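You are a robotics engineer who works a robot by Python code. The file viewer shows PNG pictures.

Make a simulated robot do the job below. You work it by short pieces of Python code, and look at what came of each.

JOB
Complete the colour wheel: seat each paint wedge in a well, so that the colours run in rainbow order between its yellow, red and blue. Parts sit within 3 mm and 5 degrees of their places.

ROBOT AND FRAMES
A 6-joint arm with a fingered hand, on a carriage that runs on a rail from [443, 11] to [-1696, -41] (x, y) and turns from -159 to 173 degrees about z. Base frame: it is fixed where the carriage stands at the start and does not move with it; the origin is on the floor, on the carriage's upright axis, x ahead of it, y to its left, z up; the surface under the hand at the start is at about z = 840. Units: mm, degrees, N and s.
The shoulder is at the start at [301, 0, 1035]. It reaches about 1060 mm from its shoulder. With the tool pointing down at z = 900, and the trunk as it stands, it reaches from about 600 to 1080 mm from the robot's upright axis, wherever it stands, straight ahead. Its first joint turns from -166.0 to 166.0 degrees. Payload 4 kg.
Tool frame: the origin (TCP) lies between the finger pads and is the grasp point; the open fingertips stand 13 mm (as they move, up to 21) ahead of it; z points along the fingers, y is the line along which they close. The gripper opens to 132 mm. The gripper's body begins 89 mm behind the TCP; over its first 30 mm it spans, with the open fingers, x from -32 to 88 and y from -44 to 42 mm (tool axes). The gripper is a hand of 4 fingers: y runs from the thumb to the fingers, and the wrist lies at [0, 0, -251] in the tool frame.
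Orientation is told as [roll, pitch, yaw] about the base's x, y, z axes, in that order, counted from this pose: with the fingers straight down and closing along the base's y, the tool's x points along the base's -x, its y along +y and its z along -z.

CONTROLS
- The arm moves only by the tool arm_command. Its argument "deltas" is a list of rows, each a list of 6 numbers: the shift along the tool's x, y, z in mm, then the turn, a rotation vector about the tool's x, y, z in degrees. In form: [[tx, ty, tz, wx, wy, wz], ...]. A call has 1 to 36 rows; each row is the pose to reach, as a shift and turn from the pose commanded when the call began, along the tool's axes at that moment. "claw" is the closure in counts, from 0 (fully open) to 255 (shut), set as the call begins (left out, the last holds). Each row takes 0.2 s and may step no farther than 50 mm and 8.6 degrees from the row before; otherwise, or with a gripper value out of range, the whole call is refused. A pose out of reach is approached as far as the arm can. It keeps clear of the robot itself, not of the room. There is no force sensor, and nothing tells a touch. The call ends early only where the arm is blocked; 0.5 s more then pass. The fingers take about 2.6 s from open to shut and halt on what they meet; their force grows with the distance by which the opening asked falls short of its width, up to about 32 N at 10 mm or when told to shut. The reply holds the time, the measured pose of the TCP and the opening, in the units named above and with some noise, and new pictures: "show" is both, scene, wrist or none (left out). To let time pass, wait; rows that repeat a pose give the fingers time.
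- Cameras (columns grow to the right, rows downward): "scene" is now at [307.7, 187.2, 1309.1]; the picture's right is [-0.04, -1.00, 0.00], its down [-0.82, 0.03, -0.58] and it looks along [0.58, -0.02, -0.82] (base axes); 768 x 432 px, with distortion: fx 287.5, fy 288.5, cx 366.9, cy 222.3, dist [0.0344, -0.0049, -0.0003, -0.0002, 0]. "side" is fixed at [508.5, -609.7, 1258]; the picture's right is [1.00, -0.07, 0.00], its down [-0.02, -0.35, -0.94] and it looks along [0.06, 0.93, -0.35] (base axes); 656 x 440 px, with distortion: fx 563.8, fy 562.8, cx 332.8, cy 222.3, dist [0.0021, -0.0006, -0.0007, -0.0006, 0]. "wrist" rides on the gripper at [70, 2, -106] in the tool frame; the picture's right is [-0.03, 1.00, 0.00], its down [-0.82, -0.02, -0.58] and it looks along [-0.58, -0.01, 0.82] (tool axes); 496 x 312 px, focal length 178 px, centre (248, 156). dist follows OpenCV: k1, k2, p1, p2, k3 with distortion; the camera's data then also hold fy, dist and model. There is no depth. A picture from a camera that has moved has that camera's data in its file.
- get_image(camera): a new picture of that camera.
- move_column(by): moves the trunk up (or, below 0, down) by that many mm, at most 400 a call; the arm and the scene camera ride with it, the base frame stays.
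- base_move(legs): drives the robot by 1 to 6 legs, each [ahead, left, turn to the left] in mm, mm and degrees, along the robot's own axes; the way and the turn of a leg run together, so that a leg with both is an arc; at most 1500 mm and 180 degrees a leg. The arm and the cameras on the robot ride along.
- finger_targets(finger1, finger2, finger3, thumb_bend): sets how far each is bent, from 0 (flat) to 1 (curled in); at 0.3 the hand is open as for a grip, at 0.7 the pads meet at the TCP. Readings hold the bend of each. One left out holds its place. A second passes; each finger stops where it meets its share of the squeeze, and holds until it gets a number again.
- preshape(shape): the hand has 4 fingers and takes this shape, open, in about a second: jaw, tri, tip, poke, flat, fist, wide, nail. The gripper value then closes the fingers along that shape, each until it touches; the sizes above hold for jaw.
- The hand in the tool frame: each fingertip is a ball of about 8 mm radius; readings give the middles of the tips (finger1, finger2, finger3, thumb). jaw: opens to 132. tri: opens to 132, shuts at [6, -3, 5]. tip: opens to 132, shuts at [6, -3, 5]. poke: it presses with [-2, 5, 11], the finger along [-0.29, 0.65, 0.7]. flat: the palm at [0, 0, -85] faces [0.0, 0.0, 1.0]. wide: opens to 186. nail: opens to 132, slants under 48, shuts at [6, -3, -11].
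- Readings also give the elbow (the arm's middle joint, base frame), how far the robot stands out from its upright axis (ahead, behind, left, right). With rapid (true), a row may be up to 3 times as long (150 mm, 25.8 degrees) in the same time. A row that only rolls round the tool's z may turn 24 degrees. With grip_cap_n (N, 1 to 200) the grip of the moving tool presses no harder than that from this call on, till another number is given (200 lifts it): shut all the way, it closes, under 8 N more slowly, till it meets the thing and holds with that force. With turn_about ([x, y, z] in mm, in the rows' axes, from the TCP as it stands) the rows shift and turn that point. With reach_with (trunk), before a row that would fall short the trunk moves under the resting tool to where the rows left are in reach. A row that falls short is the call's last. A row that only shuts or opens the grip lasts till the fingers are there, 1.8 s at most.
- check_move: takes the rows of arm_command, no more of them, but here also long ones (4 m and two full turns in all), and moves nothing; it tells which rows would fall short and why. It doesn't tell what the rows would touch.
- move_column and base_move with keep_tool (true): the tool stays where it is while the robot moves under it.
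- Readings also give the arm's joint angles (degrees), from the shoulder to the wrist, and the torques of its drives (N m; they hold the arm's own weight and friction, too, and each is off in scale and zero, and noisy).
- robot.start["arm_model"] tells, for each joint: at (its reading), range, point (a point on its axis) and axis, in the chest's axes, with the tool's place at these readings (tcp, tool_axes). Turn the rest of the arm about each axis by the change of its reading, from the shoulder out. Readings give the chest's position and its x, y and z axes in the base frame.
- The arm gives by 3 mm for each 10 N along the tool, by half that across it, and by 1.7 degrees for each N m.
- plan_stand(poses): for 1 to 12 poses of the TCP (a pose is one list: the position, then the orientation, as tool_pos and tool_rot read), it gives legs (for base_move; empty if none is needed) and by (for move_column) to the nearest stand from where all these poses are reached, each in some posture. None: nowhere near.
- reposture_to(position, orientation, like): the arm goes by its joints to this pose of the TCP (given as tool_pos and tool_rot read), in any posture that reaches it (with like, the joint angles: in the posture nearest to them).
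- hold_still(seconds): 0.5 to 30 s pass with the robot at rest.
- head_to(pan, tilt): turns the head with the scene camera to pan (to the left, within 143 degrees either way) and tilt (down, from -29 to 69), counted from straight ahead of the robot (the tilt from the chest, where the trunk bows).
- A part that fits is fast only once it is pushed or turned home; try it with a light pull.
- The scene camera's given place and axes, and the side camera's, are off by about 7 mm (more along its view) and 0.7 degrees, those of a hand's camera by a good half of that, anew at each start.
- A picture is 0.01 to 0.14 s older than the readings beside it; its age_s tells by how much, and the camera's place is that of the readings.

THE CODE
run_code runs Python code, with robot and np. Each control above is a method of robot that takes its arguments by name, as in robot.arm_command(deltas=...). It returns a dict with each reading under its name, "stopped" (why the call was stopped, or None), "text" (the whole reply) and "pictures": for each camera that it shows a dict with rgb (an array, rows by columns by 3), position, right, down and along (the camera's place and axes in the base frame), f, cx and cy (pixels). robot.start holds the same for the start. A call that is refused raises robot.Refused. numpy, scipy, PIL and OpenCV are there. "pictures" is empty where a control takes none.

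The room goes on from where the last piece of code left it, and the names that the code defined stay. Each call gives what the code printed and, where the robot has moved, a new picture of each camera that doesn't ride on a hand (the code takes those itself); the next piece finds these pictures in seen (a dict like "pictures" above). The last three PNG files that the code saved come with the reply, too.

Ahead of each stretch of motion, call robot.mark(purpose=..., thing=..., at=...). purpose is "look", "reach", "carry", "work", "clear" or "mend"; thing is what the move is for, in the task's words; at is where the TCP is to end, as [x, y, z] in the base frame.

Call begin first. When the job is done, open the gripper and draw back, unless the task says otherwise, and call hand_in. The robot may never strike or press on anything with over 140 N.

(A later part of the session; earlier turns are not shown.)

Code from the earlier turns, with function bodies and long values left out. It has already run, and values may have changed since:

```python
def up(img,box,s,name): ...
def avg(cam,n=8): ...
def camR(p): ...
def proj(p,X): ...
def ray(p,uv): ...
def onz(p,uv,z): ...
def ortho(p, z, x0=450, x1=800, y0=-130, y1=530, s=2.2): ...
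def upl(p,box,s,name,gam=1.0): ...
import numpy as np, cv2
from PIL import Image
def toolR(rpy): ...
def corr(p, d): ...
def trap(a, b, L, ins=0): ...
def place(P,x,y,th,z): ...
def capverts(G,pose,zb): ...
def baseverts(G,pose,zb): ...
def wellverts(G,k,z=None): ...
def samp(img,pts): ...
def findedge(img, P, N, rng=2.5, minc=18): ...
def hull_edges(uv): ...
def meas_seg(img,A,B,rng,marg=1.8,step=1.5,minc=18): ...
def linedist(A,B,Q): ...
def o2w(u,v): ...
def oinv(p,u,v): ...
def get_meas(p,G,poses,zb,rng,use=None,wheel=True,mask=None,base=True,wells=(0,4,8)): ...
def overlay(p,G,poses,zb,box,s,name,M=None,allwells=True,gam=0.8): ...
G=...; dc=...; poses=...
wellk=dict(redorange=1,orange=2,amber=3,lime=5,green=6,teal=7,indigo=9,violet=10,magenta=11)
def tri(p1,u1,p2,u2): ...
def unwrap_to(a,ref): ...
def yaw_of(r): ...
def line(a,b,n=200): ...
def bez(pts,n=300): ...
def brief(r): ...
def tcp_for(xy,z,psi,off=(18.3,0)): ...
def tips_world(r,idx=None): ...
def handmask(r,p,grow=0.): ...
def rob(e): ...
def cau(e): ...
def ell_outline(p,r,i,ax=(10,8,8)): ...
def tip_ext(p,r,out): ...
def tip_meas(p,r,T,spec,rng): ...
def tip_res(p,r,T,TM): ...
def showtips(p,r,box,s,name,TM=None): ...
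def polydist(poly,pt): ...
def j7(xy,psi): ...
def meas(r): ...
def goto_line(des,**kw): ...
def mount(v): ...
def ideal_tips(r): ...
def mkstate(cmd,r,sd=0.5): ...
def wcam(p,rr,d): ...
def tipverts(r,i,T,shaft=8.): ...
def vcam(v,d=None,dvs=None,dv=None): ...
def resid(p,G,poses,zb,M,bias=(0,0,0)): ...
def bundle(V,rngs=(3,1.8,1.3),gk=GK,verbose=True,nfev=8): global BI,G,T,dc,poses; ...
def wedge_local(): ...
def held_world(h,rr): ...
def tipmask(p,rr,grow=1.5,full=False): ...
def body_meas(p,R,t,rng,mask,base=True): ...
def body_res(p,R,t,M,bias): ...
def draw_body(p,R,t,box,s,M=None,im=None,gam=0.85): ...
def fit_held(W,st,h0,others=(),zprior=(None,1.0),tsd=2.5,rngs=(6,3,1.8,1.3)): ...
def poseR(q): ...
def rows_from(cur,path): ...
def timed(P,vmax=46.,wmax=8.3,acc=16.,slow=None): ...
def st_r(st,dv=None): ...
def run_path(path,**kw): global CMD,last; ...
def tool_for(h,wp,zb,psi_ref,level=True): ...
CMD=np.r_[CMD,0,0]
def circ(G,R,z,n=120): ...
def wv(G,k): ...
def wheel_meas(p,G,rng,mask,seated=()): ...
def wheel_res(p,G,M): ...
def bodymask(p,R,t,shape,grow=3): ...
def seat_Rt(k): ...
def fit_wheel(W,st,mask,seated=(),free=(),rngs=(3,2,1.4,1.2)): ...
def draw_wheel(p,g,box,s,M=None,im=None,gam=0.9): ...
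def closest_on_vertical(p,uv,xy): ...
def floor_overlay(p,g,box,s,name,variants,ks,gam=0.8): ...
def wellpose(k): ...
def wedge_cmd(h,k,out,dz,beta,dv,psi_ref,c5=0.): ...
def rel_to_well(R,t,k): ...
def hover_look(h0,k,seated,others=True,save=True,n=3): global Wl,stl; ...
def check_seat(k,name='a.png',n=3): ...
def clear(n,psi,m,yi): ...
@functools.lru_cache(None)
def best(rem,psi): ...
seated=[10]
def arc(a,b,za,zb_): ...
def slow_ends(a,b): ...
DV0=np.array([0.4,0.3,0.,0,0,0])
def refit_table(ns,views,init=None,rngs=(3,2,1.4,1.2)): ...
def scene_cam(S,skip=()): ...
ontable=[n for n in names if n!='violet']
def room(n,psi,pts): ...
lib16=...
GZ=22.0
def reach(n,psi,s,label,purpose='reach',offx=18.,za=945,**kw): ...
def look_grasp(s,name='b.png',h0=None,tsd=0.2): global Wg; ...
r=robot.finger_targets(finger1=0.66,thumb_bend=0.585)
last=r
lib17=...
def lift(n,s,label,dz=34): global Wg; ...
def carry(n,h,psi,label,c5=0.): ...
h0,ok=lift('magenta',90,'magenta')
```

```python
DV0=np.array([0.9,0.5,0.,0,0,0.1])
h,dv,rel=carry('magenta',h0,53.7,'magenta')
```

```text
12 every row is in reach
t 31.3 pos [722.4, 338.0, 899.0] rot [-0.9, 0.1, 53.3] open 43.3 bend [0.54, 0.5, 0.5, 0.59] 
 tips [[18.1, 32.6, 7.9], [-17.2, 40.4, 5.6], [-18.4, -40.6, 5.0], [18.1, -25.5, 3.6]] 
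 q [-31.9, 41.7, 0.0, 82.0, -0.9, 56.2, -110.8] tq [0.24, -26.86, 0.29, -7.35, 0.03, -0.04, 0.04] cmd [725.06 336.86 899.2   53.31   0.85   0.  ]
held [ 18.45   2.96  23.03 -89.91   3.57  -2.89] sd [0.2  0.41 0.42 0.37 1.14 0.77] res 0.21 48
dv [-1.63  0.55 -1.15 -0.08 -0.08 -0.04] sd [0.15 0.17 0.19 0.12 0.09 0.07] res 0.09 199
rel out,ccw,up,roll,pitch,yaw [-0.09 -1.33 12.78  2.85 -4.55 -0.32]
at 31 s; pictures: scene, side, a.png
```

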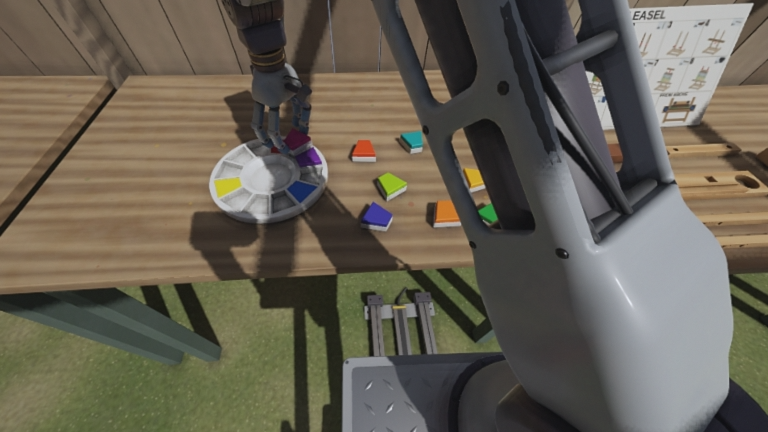

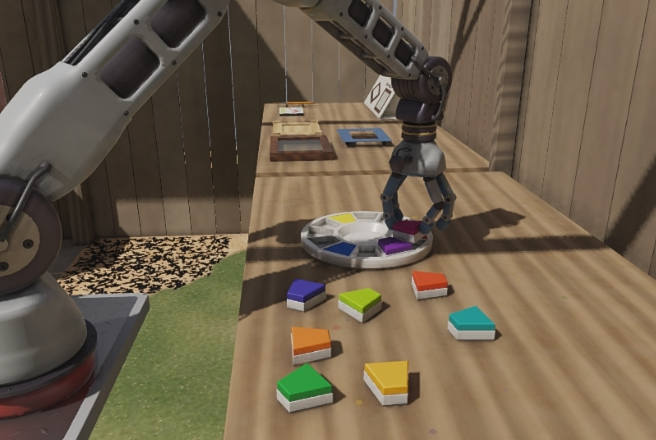

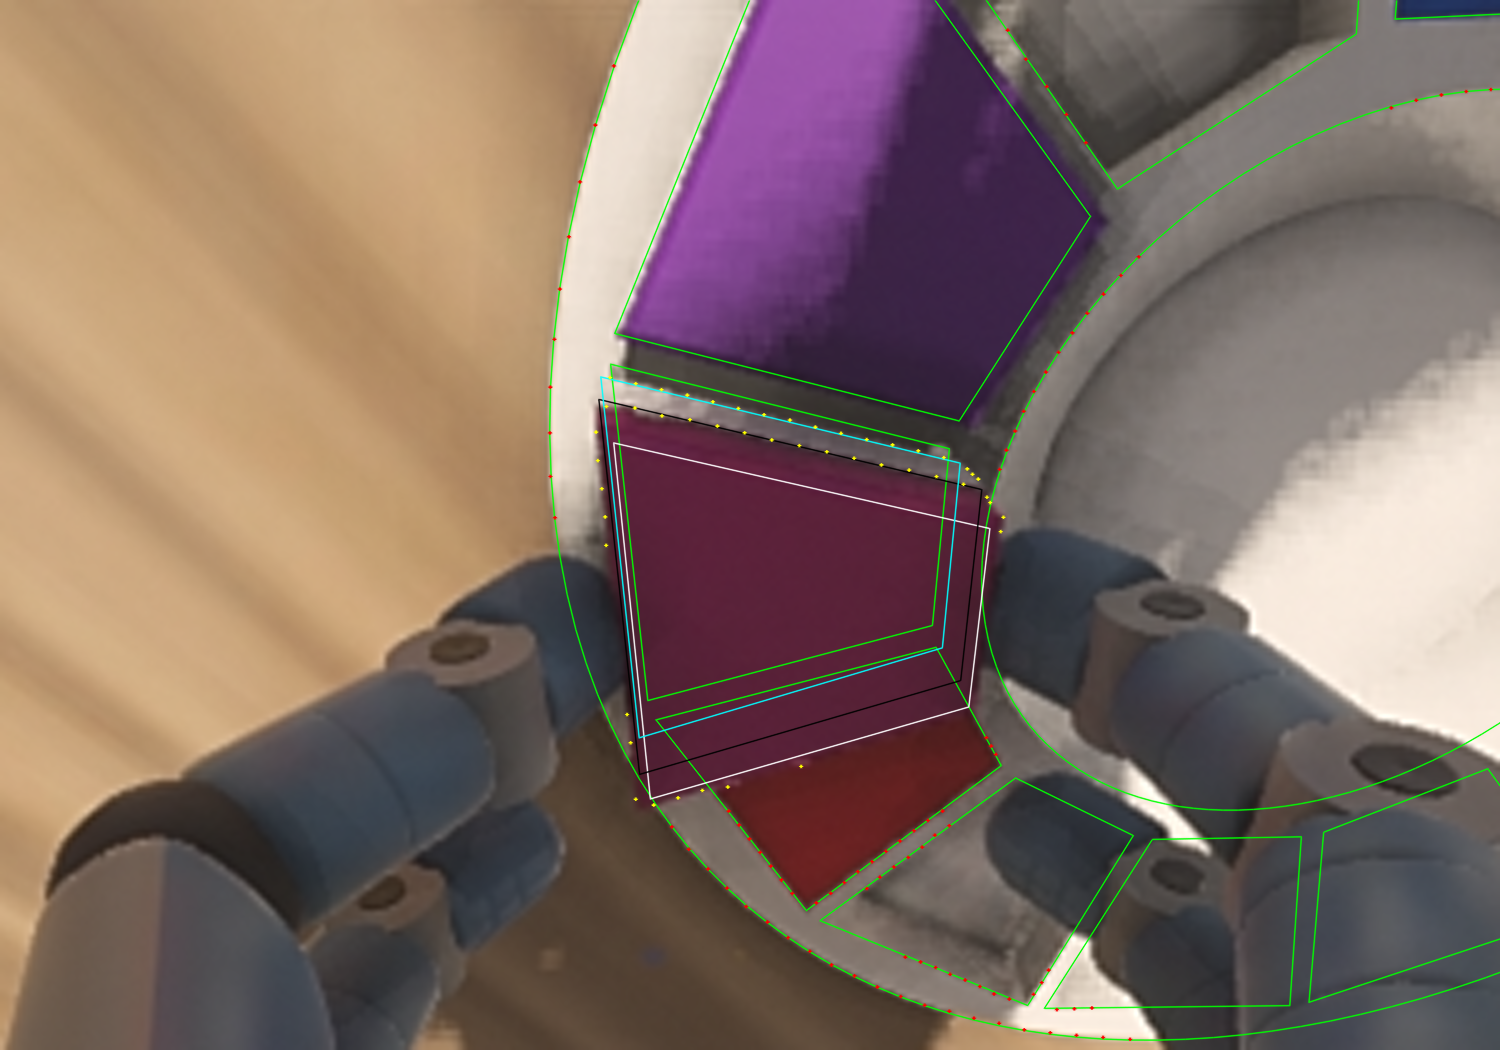

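```python
DVM=np.array([0.2,0.4,-0.25,0,0,0])
hh=(h0*0.65+h*0.35); dvu=0.7*dv+0.3*DVM
steps=[(2.6,8,5.2),(3.4,3,6),(3.4,0.2,6)]
path=[wedge_cmd(hh,11,*s,dvu,CMD[3]) for s in steps]; print(np.round(path,2))
r=run_path(path); brief(r)
h2,dv2,rel=hover_look(hh,11,seated)
```

```text
[[727.34 336.6  894.14  53.51   1.58   0.  ]
 [727.72 336.31 889.17  53.51   2.38   0.  ]
 [727.72 336.31 886.37  53.51   2.38   0.  ]]
t 32.4 pos [727.3, 336.9, 887.0] rot [-2.5, -0.2, 53.3] open 43.3 bend [0.54, 0.5, 0.5, 0.59] 
 tips [[18.1, 32.6, 7.9], [-17.2, 40.4, 5.6], [-18.4, -40.6, 5.0], [18.1, -25.5, 3.6]] 
 q [-32.2, 42.4, 0.0, 82.8, -2.8, 53.8, -109.4] tq [0.79, -26.2, 0.29, -7.71, -0.13, -0.02, -0.03] cmd [727.72 336.31 886.37  53.51   2.38   0.  ]
held [ 18.78   2.37  22.97 -90.21   5.14  -0.64] sd [0.21 0.42 0.44 0.4  1.04 0.75] res 0.19 43
dv [ 0.12 -0.25 -0.61  0.   -0.34 -0.17] sd [0.15 0.17 0.19 0.12 0.09 0.09] res 0.13 153
rel out,ccw,up,roll,pitch,yaw [ 5.56 -0.05  0.44  0.83 -7.78 -0.56]
at 32 s; pictures: scene, side, a.png
```

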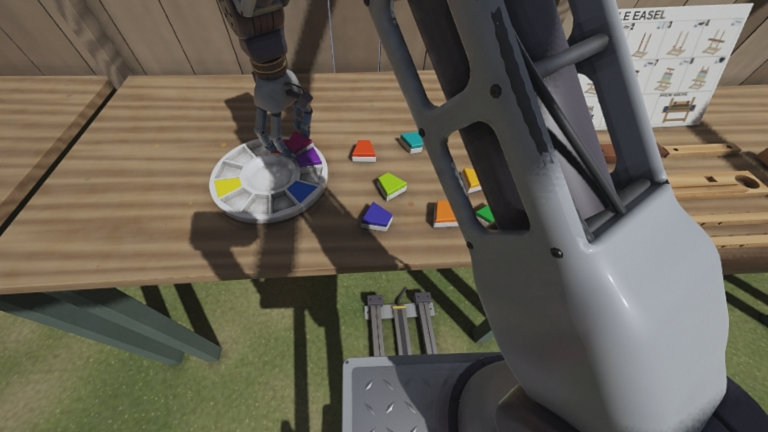

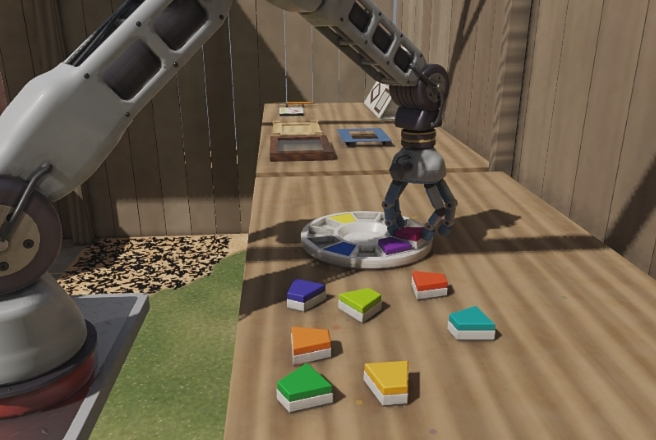

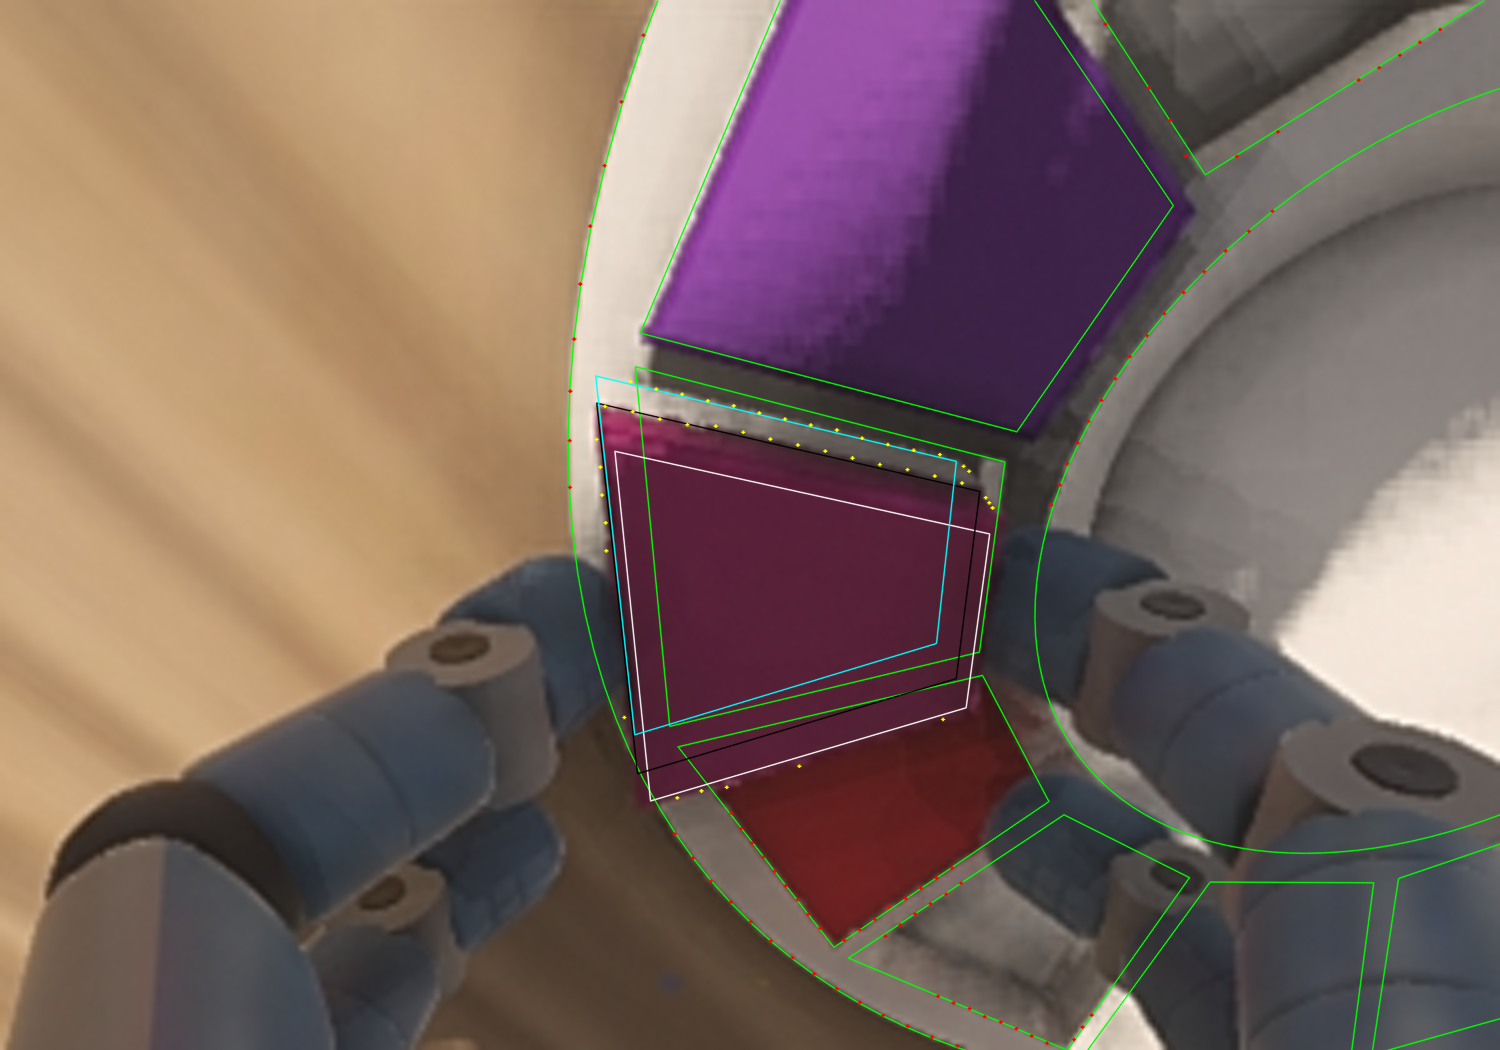

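```python
lib18=r'''
def insert(h,k,dvu,out0=None):
    steps=[(1.6,-0.3,6),(-1.1,-0.7,6),(-1.2,-2.6,4.5),(-0.8,-5.2,2.8),(-0.3,-7.3,1.5)]
    path=[wedge_cmd(h,k,*s,dvu,CMD[3]) for s in steps]
    r=run_path(path); brief(r)
    return hover_look(h,k,seated,others=False)
'''
exec(lib18)
hh=0.6*h0+0.2*h+0.2*h2
h3,dv3,rel=insert(hh,11,0.5*(dv2+DVM))
upl(avg('side',3),(340,190,460,280),10,'b.png',0.85)
```

```text
t 33.6 pos [724.4, 339.4, 878.0] rot [2.5, 0.3, 53.4] open 43.3 bend [0.54, 0.5, 0.5, 0.59] 
 tips [[18.1, 32.6, 7.9], [-17.2, 40.4, 5.6], [-18.4, -40.6, 5.0], [18.1, -25.5, 3.6]] 
 q [-30.8, 44.0, 0.0, 80.8, 2.7, 56.4, -114.1] tq [-0.14, -26.97, 0.25, -7.43, 0.25, 0.14, 0.03] cmd [724.92 337.91 878.2   53.63  -2.43   0.  ]
held [ 17.65   4.01  23.05 -89.26   1.7   -3.36] sd [0.27 0.57 0.47 0.46 1.69 1.17] res 0.14 41
dv [ 0.44  0.7  -0.08 -0.11 -0.04 -0.22] sd [0.17 0.17 0.17 0.1  0.09 0.1 ] res 0.11 192
rel out,ccw,up,roll,pitch,yaw [-1.56  1.57 -6.93  3.3   0.6   0.39]
at 34 s; pictures: scene, side, a.png, b.png
```

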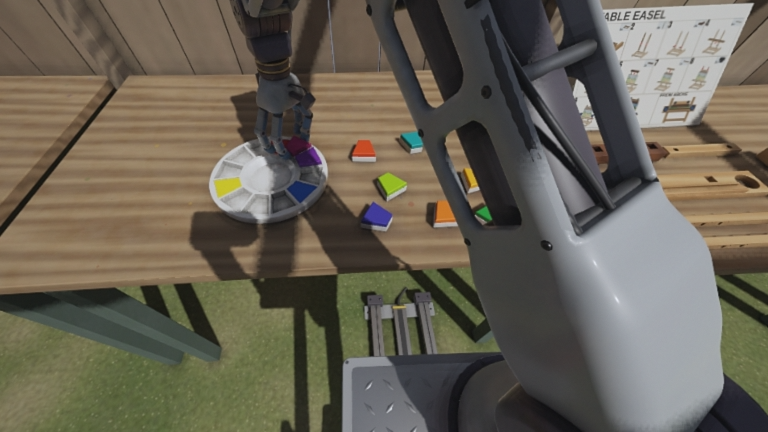

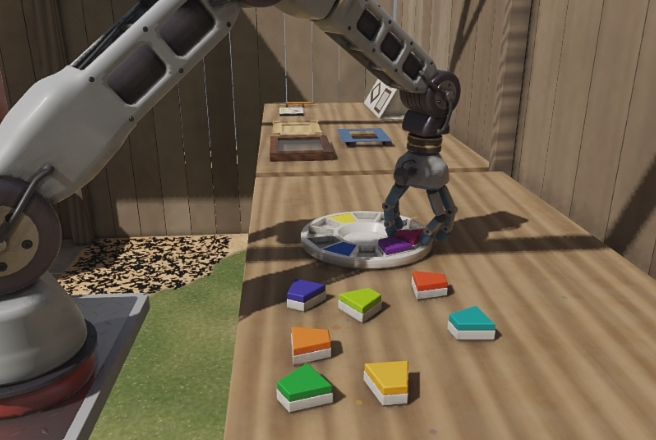

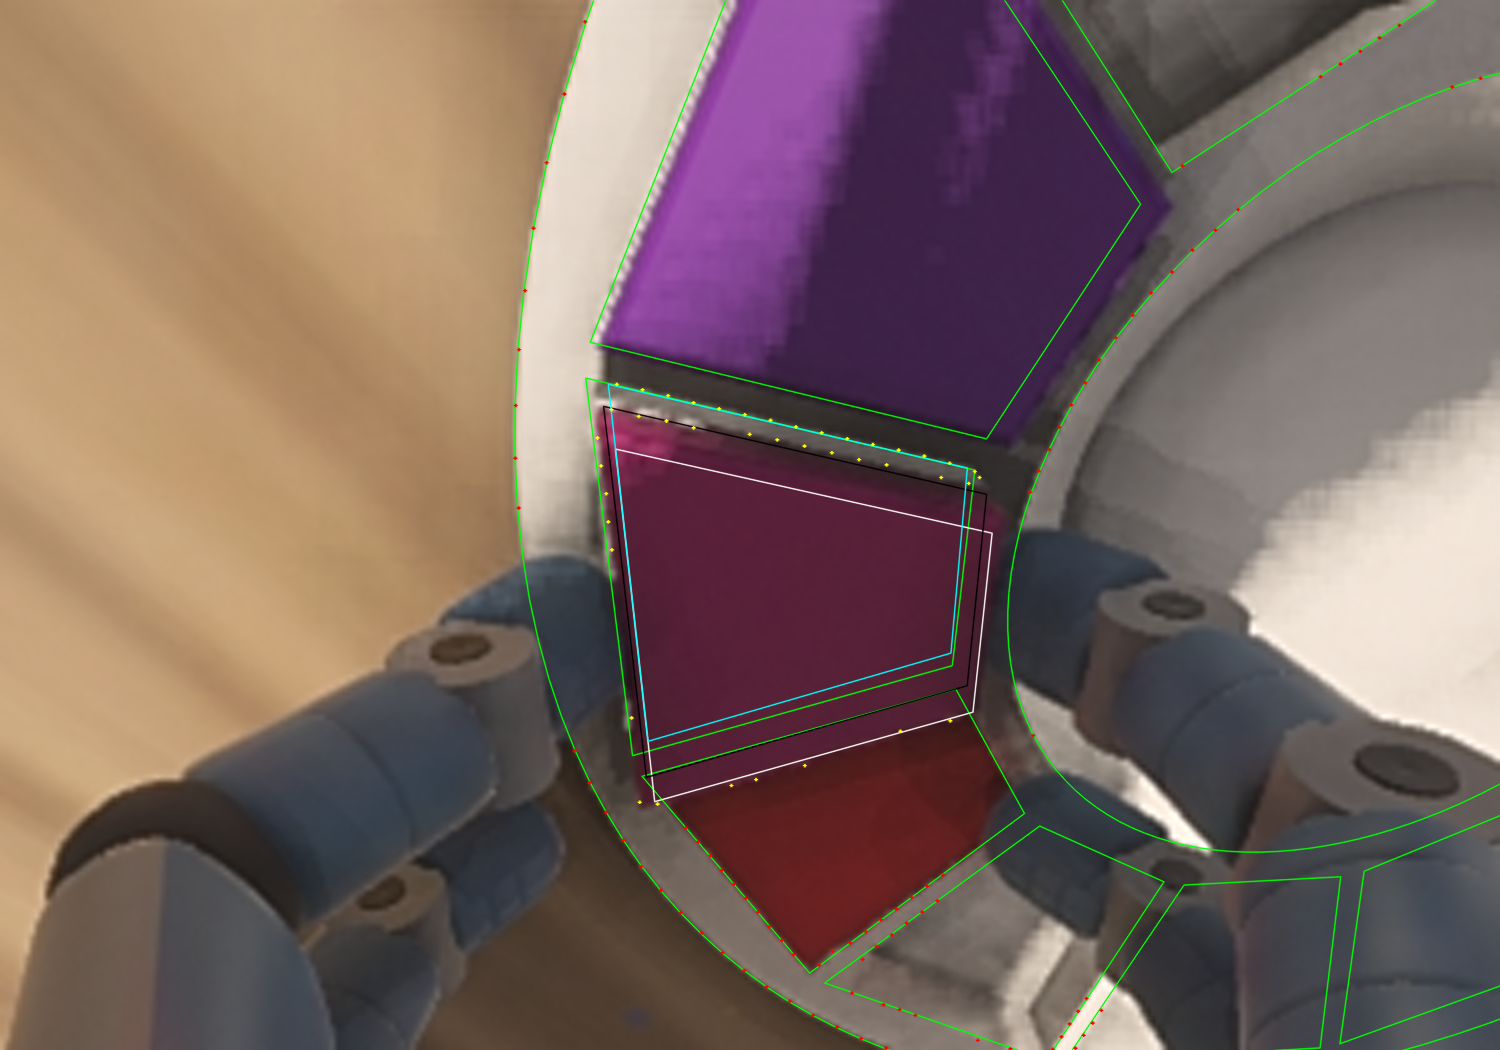

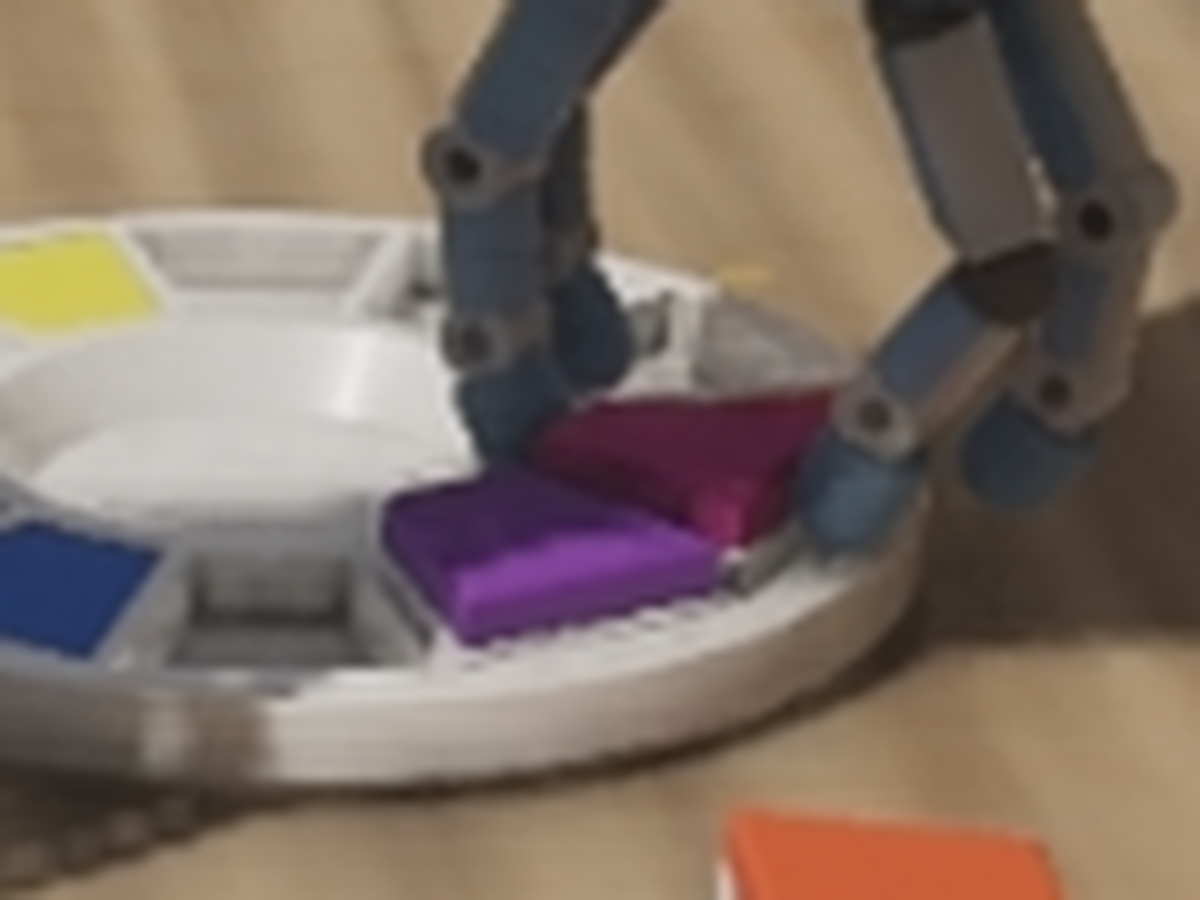

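```python
def release(label,k,**kw):
    global last
    robot.mark(purpose='clear',thing=label+' paint wedge',at=[*CMD[:2].round(1).tolist(),920])
    a=dict(finger1=0.5,thumb_bend=0.505); a.update(kw)
    last=robot.finger_targets(**a); brief(last)
    return check_seat(k)
x,Wc=release('magenta',11)
upl(avg('side',3),(340,190,460,280),10,'b.png',0.85)
```

```text
t 34.7 pos [724.2, 339.6, 877.9] rot [2.5, 0.3, 53.4] open 67.3 bend [0.5, 0.5, 0.5, 0.5] 
 tips [[17.5, 41.4, 5.8], [-17.2, 40.4, 5.6], [-18.4, -40.6, 5.0], [17.8, -40.7, 5.1]] 
 q [-30.8, 44.0, 0.0, 80.8, 2.7, 56.3, -114.0] tq [0.52, -26.92, 0.27, -7.45, 0.04, 0.0, 0.03] cmd [724.92 337.91 878.2   53.63  -2.43   0.  ]
dv [ 0.29  0.93 -0.16 -0.12 -0.09 -0.23] seat offset (out,ccw,up,roll,pitch,yaw) [-0.48 -1.69  4.7   2.36 -0.35  0.12] depth 7.3
at 35 s; pictures: scene, side, a.png, b.png
```

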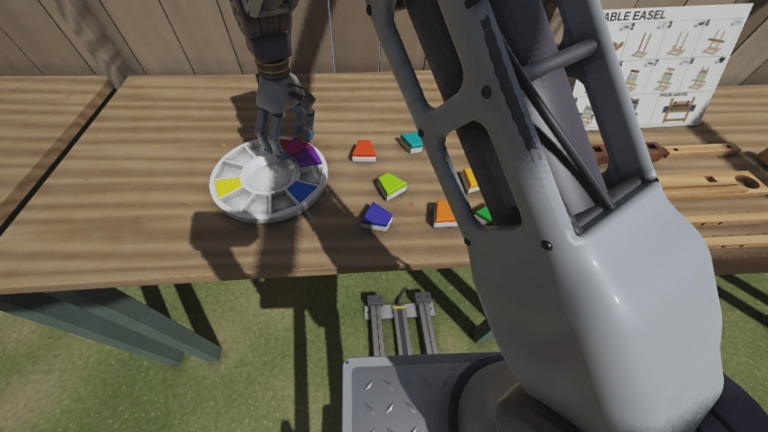

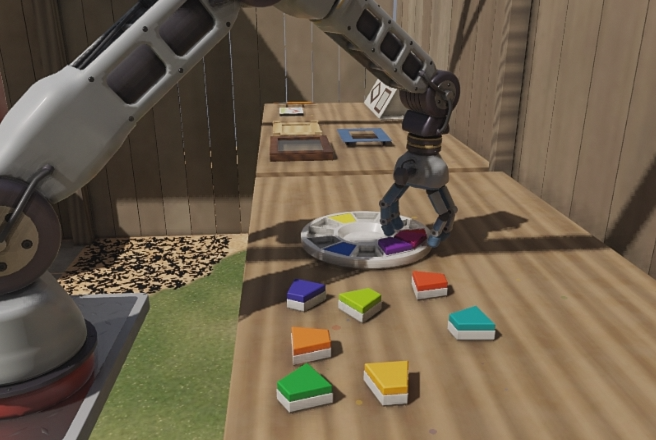

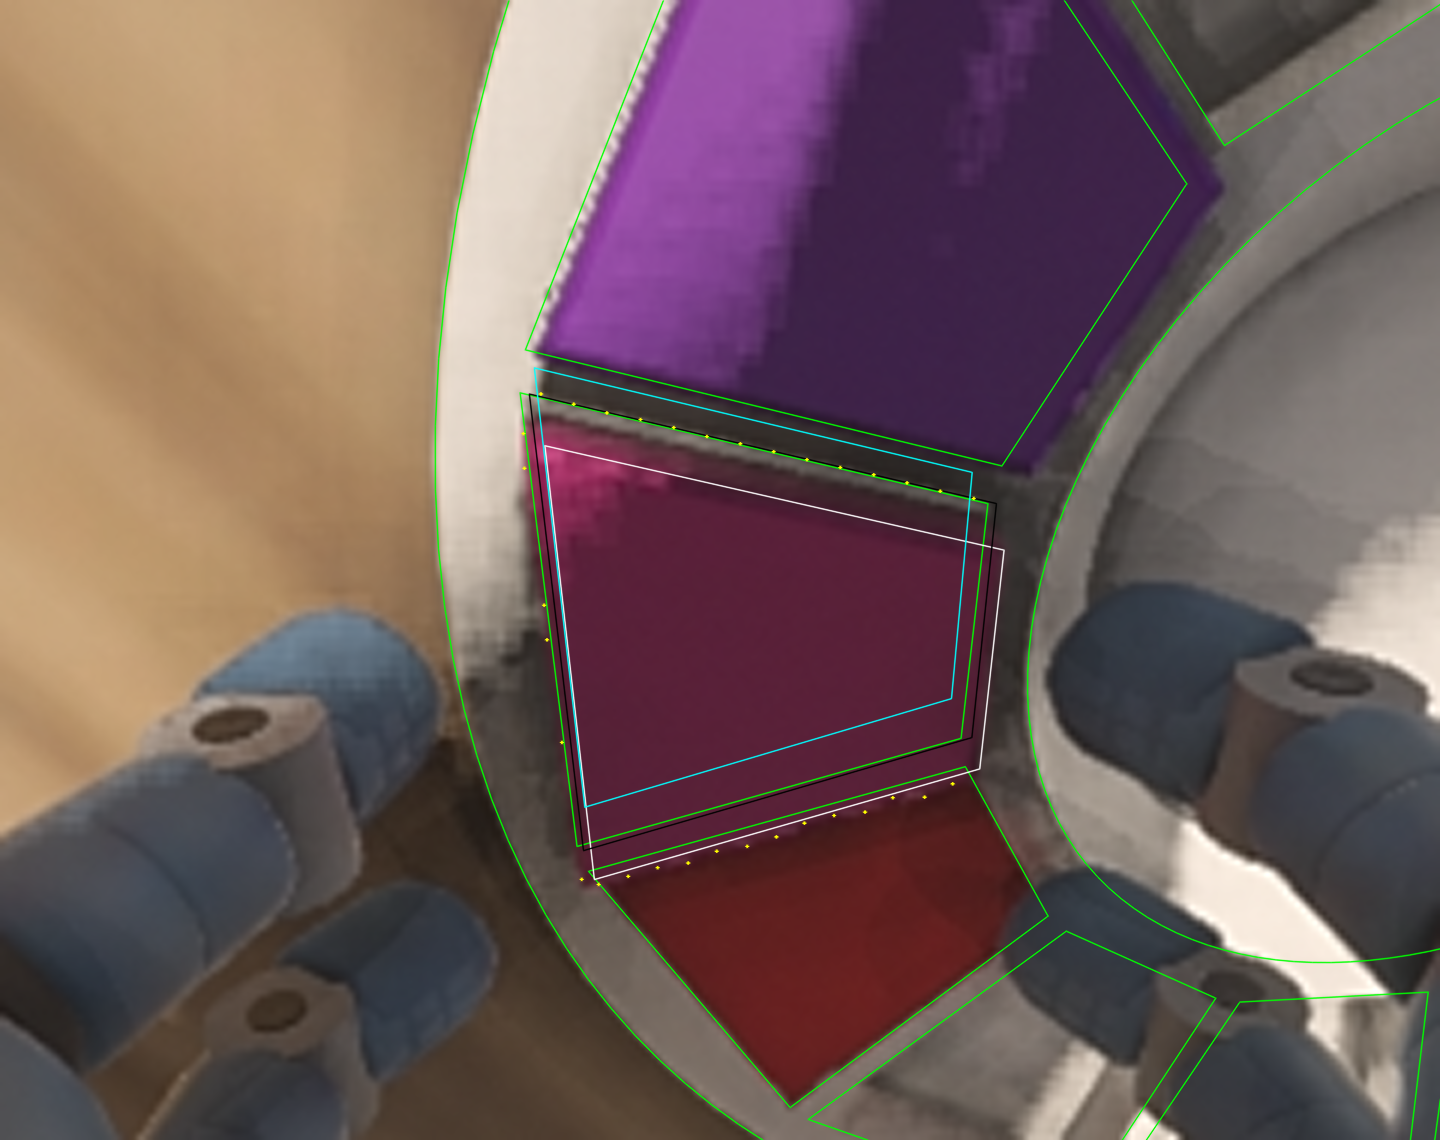

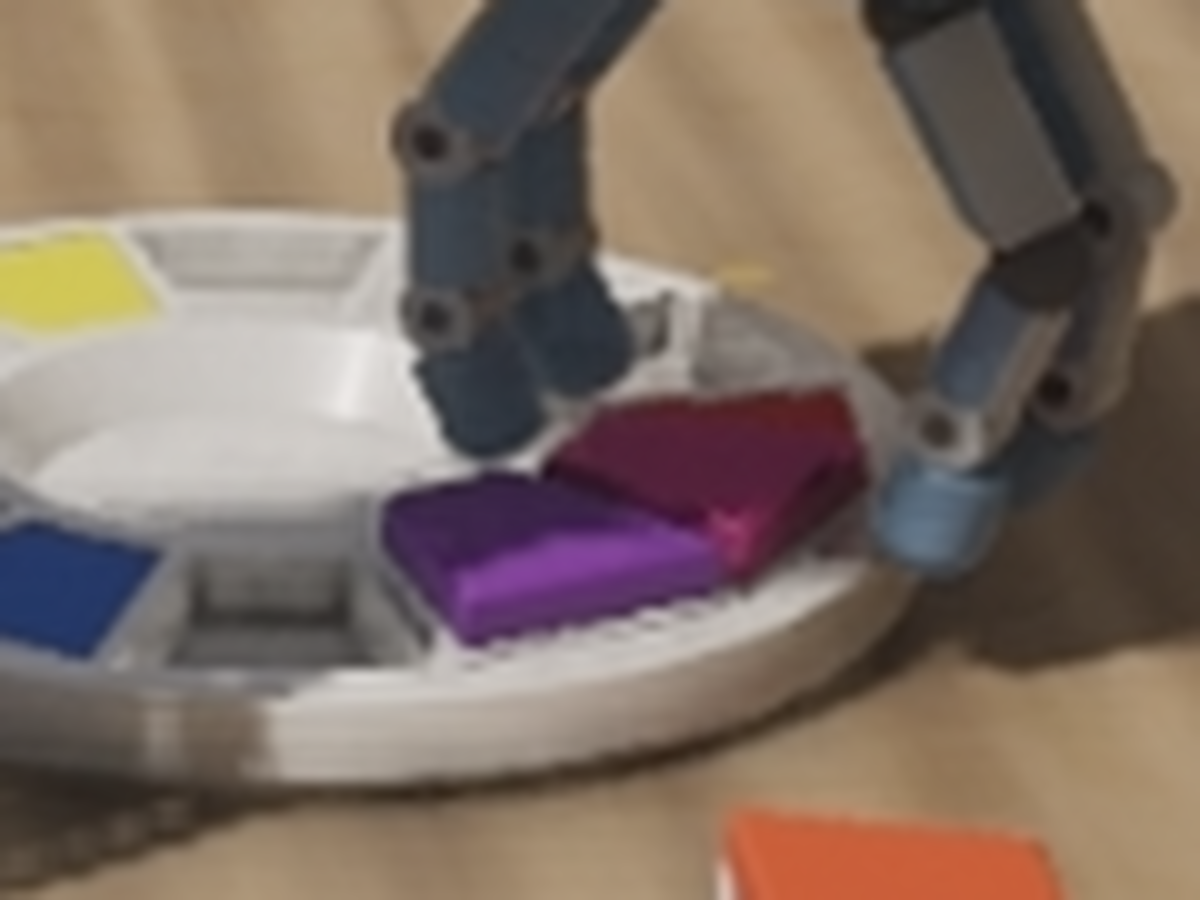

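```python
def show_seated(ks,name='c.png',cam='side',box=(295,195,445,275),s=10,n=4,gam=0.75):
    P=avg(cam,n); p=corr(P,dc[1]) if cam=='side' else scene_cam(P); im=None
    x0,y0,x1,y1=box
    im=cv2.resize(p['f32'][y0:y1,x0:x1],None,fx=s,fy=s,interpolation=cv2.INTER_CUBIC); im=np.ascontiguousarray((255*(np.clip(im,0,255)/255)**gam).astype(np.uint8))
    C,B=wedge_local()
    for k in ks:
        R,t=seat_Rt(k); uv=proj(p,C[8:]@R.T+t)
        cv2.polylines(im,[(((uv-[x0,y0]+.5)*s-.5)*16).round().astype(np.int32)],True,(255,255,255),1,cv2.LINE_AA,4)
    Image.fromarray(im).save(name)
seated=[10,11]; ontable.remove('magenta')
show_seated(seated,box=(360,215,440,265),s=16,gam=0.6)
```

```text
at 35 s; pictures: c.png
```

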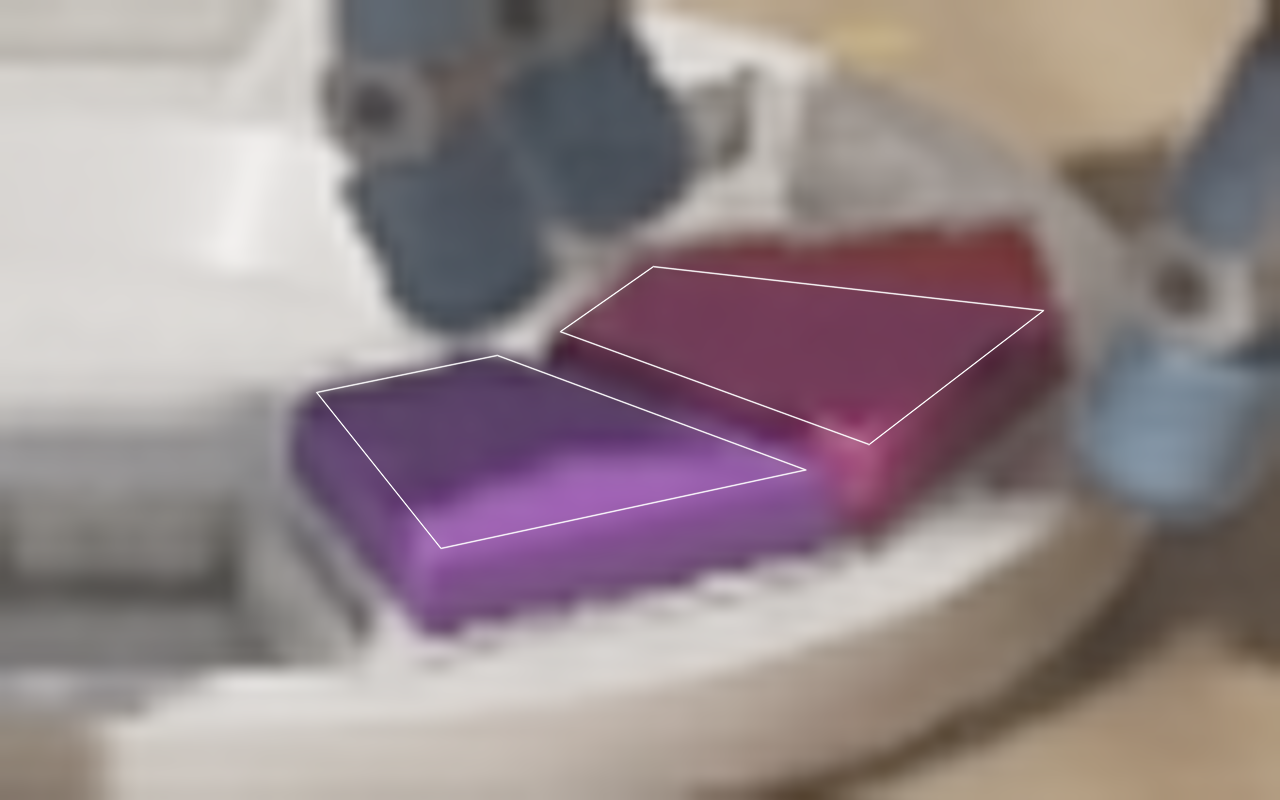

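```python
print('lime'); room('lime',poses['lime'][2]+90,[(0,41),(0,46),(0,-41),(0,-46),(-36,41),(-36,46),(-36,-41),(-36,-46)])
hg=reach('lime',-55,90,'yellow-green')
```

```text
lime
(0, 41) redorange 52.4
(0, 46) redorange 48.2
(0, -41) indigo 55.7
(0, -46) indigo 54.7
(-36, 41) redorange 45.8
(-36, 46) redorange 40.9
(-36, -41) orange 55.7
(-36, -46) orange 50.7
17 every row is in reach
t 38.5 pos [614.1, 104.5, 866.0] rot [0.1, -0.1, -55.5] open 67.1 bend [0.5, 0.5, 0.5, 0.5] 
 tips [[17.7, 41.1, 4.9], [-17.2, 40.4, 5.6], [-18.4, -40.6, 5.0], [17.8, -40.7, 5.1]] 
 q [-13.4, 24.1, 0.0, 121.6, -0.1, 34.2, -20.9] tq [0.81, -18.75, 0.32, -5.13, -0.05, -0.09, -0.01] cmd [614.07 102.57 865.74 -55.43   0.     0.  ]
in tool [ 19.22  -1.15  21.19 -90.    -0.     0.  ] 0.18 61
at 38 s; pictures: scene, side, b.png
```

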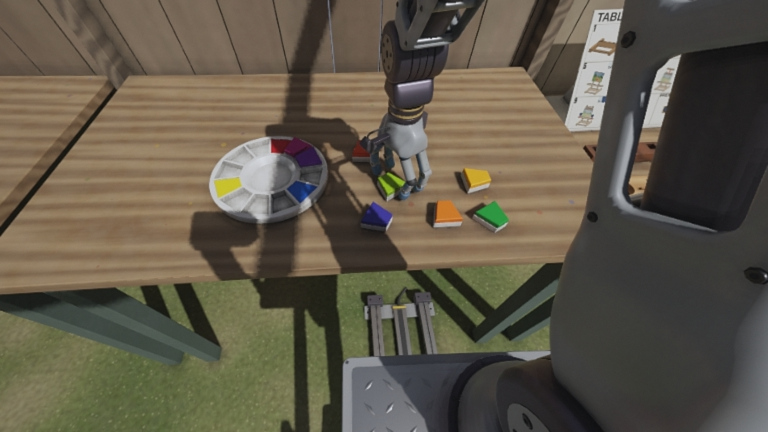

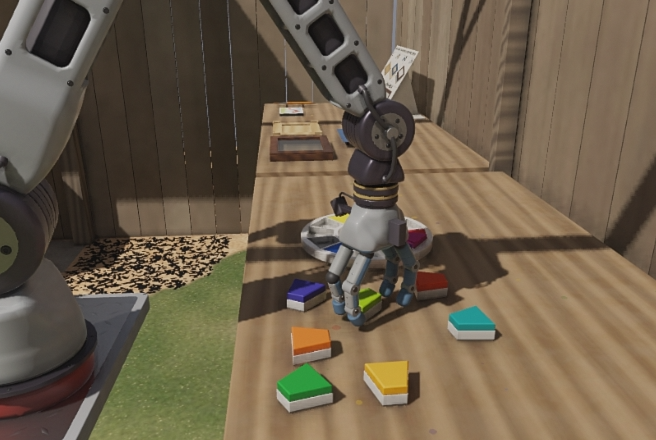

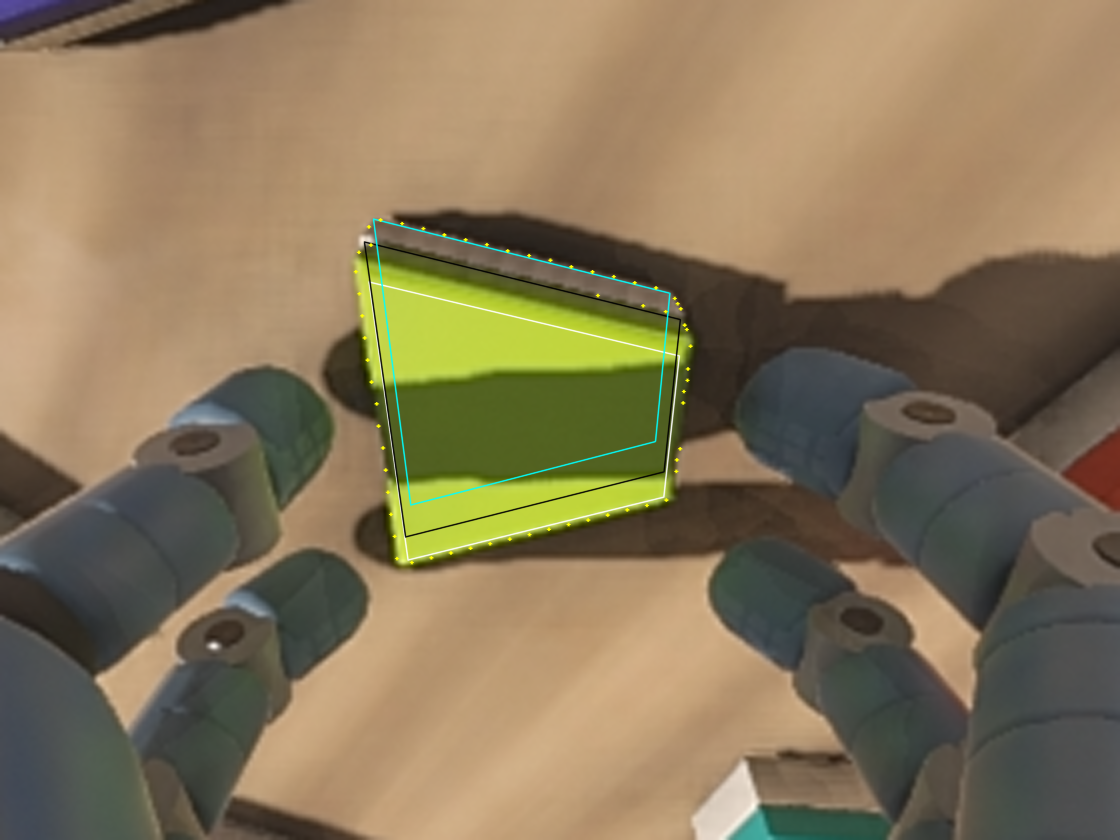

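```python
lib19=r'''
def pinch():
    global last
    last=robot.finger_targets(finger1=0.66,thumb_bend=0.585); print('pinch open',last['opening'],last['fingertips'][0],last['fingertips'][3])
    return 41<last['opening']<44.6
def carry(n,h,psi,label,c5=0.):
    tg=wedge_cmd(h,wellk[n],4.,10.,6.,DVM,psi,c5)
    a=CMD.copy(); a[2]=925; b=tg.copy(); b[2]=945
    path=timed(bez([CMD,a,b,b,tg],500),vmax=42,wmax=8.2,acc=12,slow=lambda P:6+0.8*np.linalg.norm(P[:,:3]-tg[:3],axis=1))
    c=robot.check_move(deltas=rows_from(CMD,path))['text']; print(len(path),c.split('\n')[0])
    assert c.startswith('every row'),c
    r=run_path(path); brief(r)
    return hover_look(h,wellk[n],seated)
def dip(h,k,dvu):
    path=[wedge_cmd(h,k,*s,dvu,CMD[3]) for s in [(4,4,6),(4,0.2,6)]]
    r=run_path(path); brief(r)
    return hover_look(h,k,seated)
'''
exec(lib19)
if pinch():
    h0,ok=lift('lime',90,'yellow-green')
    if ok: h,dv,rel=carry('lime',h0,-126,'yellow-green')
```

```text
pinch open 43.4 [17.6, 30.0, 8.4] [18.1, -29.1, 4.9]
t 40.8 pos [614.4, 102.9, 899.9] rot [0.1, -0.1, -55.5] open 43.4 bend [0.54, 0.5, 0.5, 0.58] 
 tips [[18.3, 32.0, 9.3], [-17.2, 40.4, 5.6], [-18.4, -40.6, 5.0], [18.2, -26.1, 5.6]] 
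 q [-13.3, 20.5, 0.0, 120.4, -0.1, 39.0, -21.0] tq [0.64, -17.38, 0.34, -6.26, 0.04, 0.07, -0.01] cmd [614.07 102.57 899.74 -55.43   0.     0.  ]
in tool [ 18.84   2.45  22.91 -89.33   2.69  -3.47] [0.26 0.36 0.43 0.35 1.06 0.92] 0.33 54
at 41 s; pictures: scene, side, b.png
```

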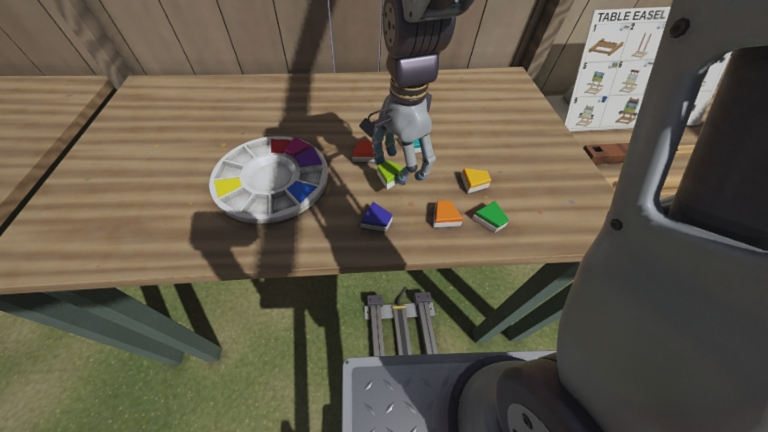

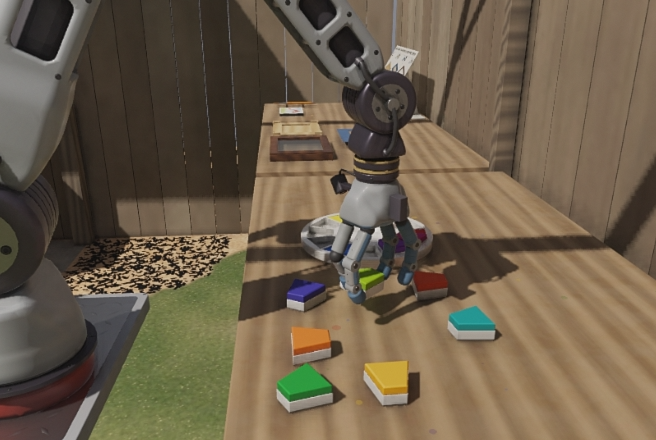

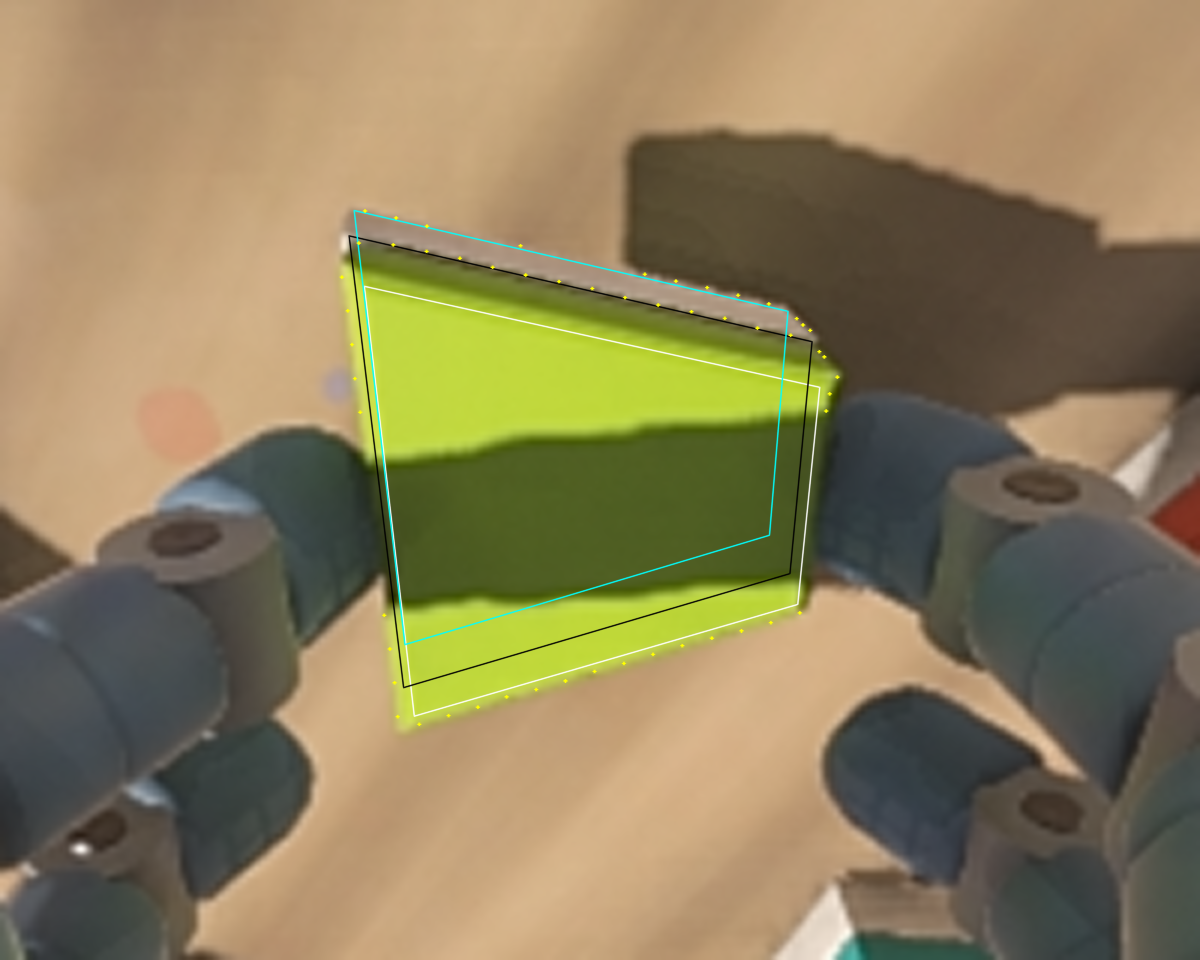

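```python
h0[4]=3.3
h,dv,rel=carry('lime',h0,-126,'yellow-green',c5=0.6)
upl(avg('side',3),(280,170,400,270),10,'b.png',0.85)
upl(avg('scene',3),(190,140,290,230),10,'c.png',0.85)
```

```text
13 every row is in reach
t 43.9 pos [555.3, 416.7, 894.7] rot [-2.8, 2.0, -126.9] open 43.3 bend [0.54, 0.5, 0.5, 0.58] 
 tips [[18.3, 32.0, 9.3], [-17.2, 40.4, 5.6], [-18.4, -40.6, 5.0], [18.2, -26.1, 5.6]] 
 q [-46.1, 31.9, 0.0, 101.2, 4.2, 45.3, 80.2] tq [0.39, -23.12, 0.32, -6.74, 0.07, -0.17, -0.01] cmd [ 555.04  414.98  894.75 -126.97    2.7     2.08]
held [ 19.2    2.35  22.28 -89.79   3.77  -2.72] sd [0.22 0.36 0.35 0.37 1.07 0.82] res 0.27 57
dv [ 1.05  0.71  0.11 -0.04  0.21  0.13] sd [0.13 0.15 0.2  0.14 0.09 0.08] res 0.18 174
rel out,ccw,up,roll,pitch,yaw [ 3.66 -1.05 10.94  0.76 -6.62 -0.2 ]
at 44 s; pictures: scene, side, a.png, b.png, c.png
```

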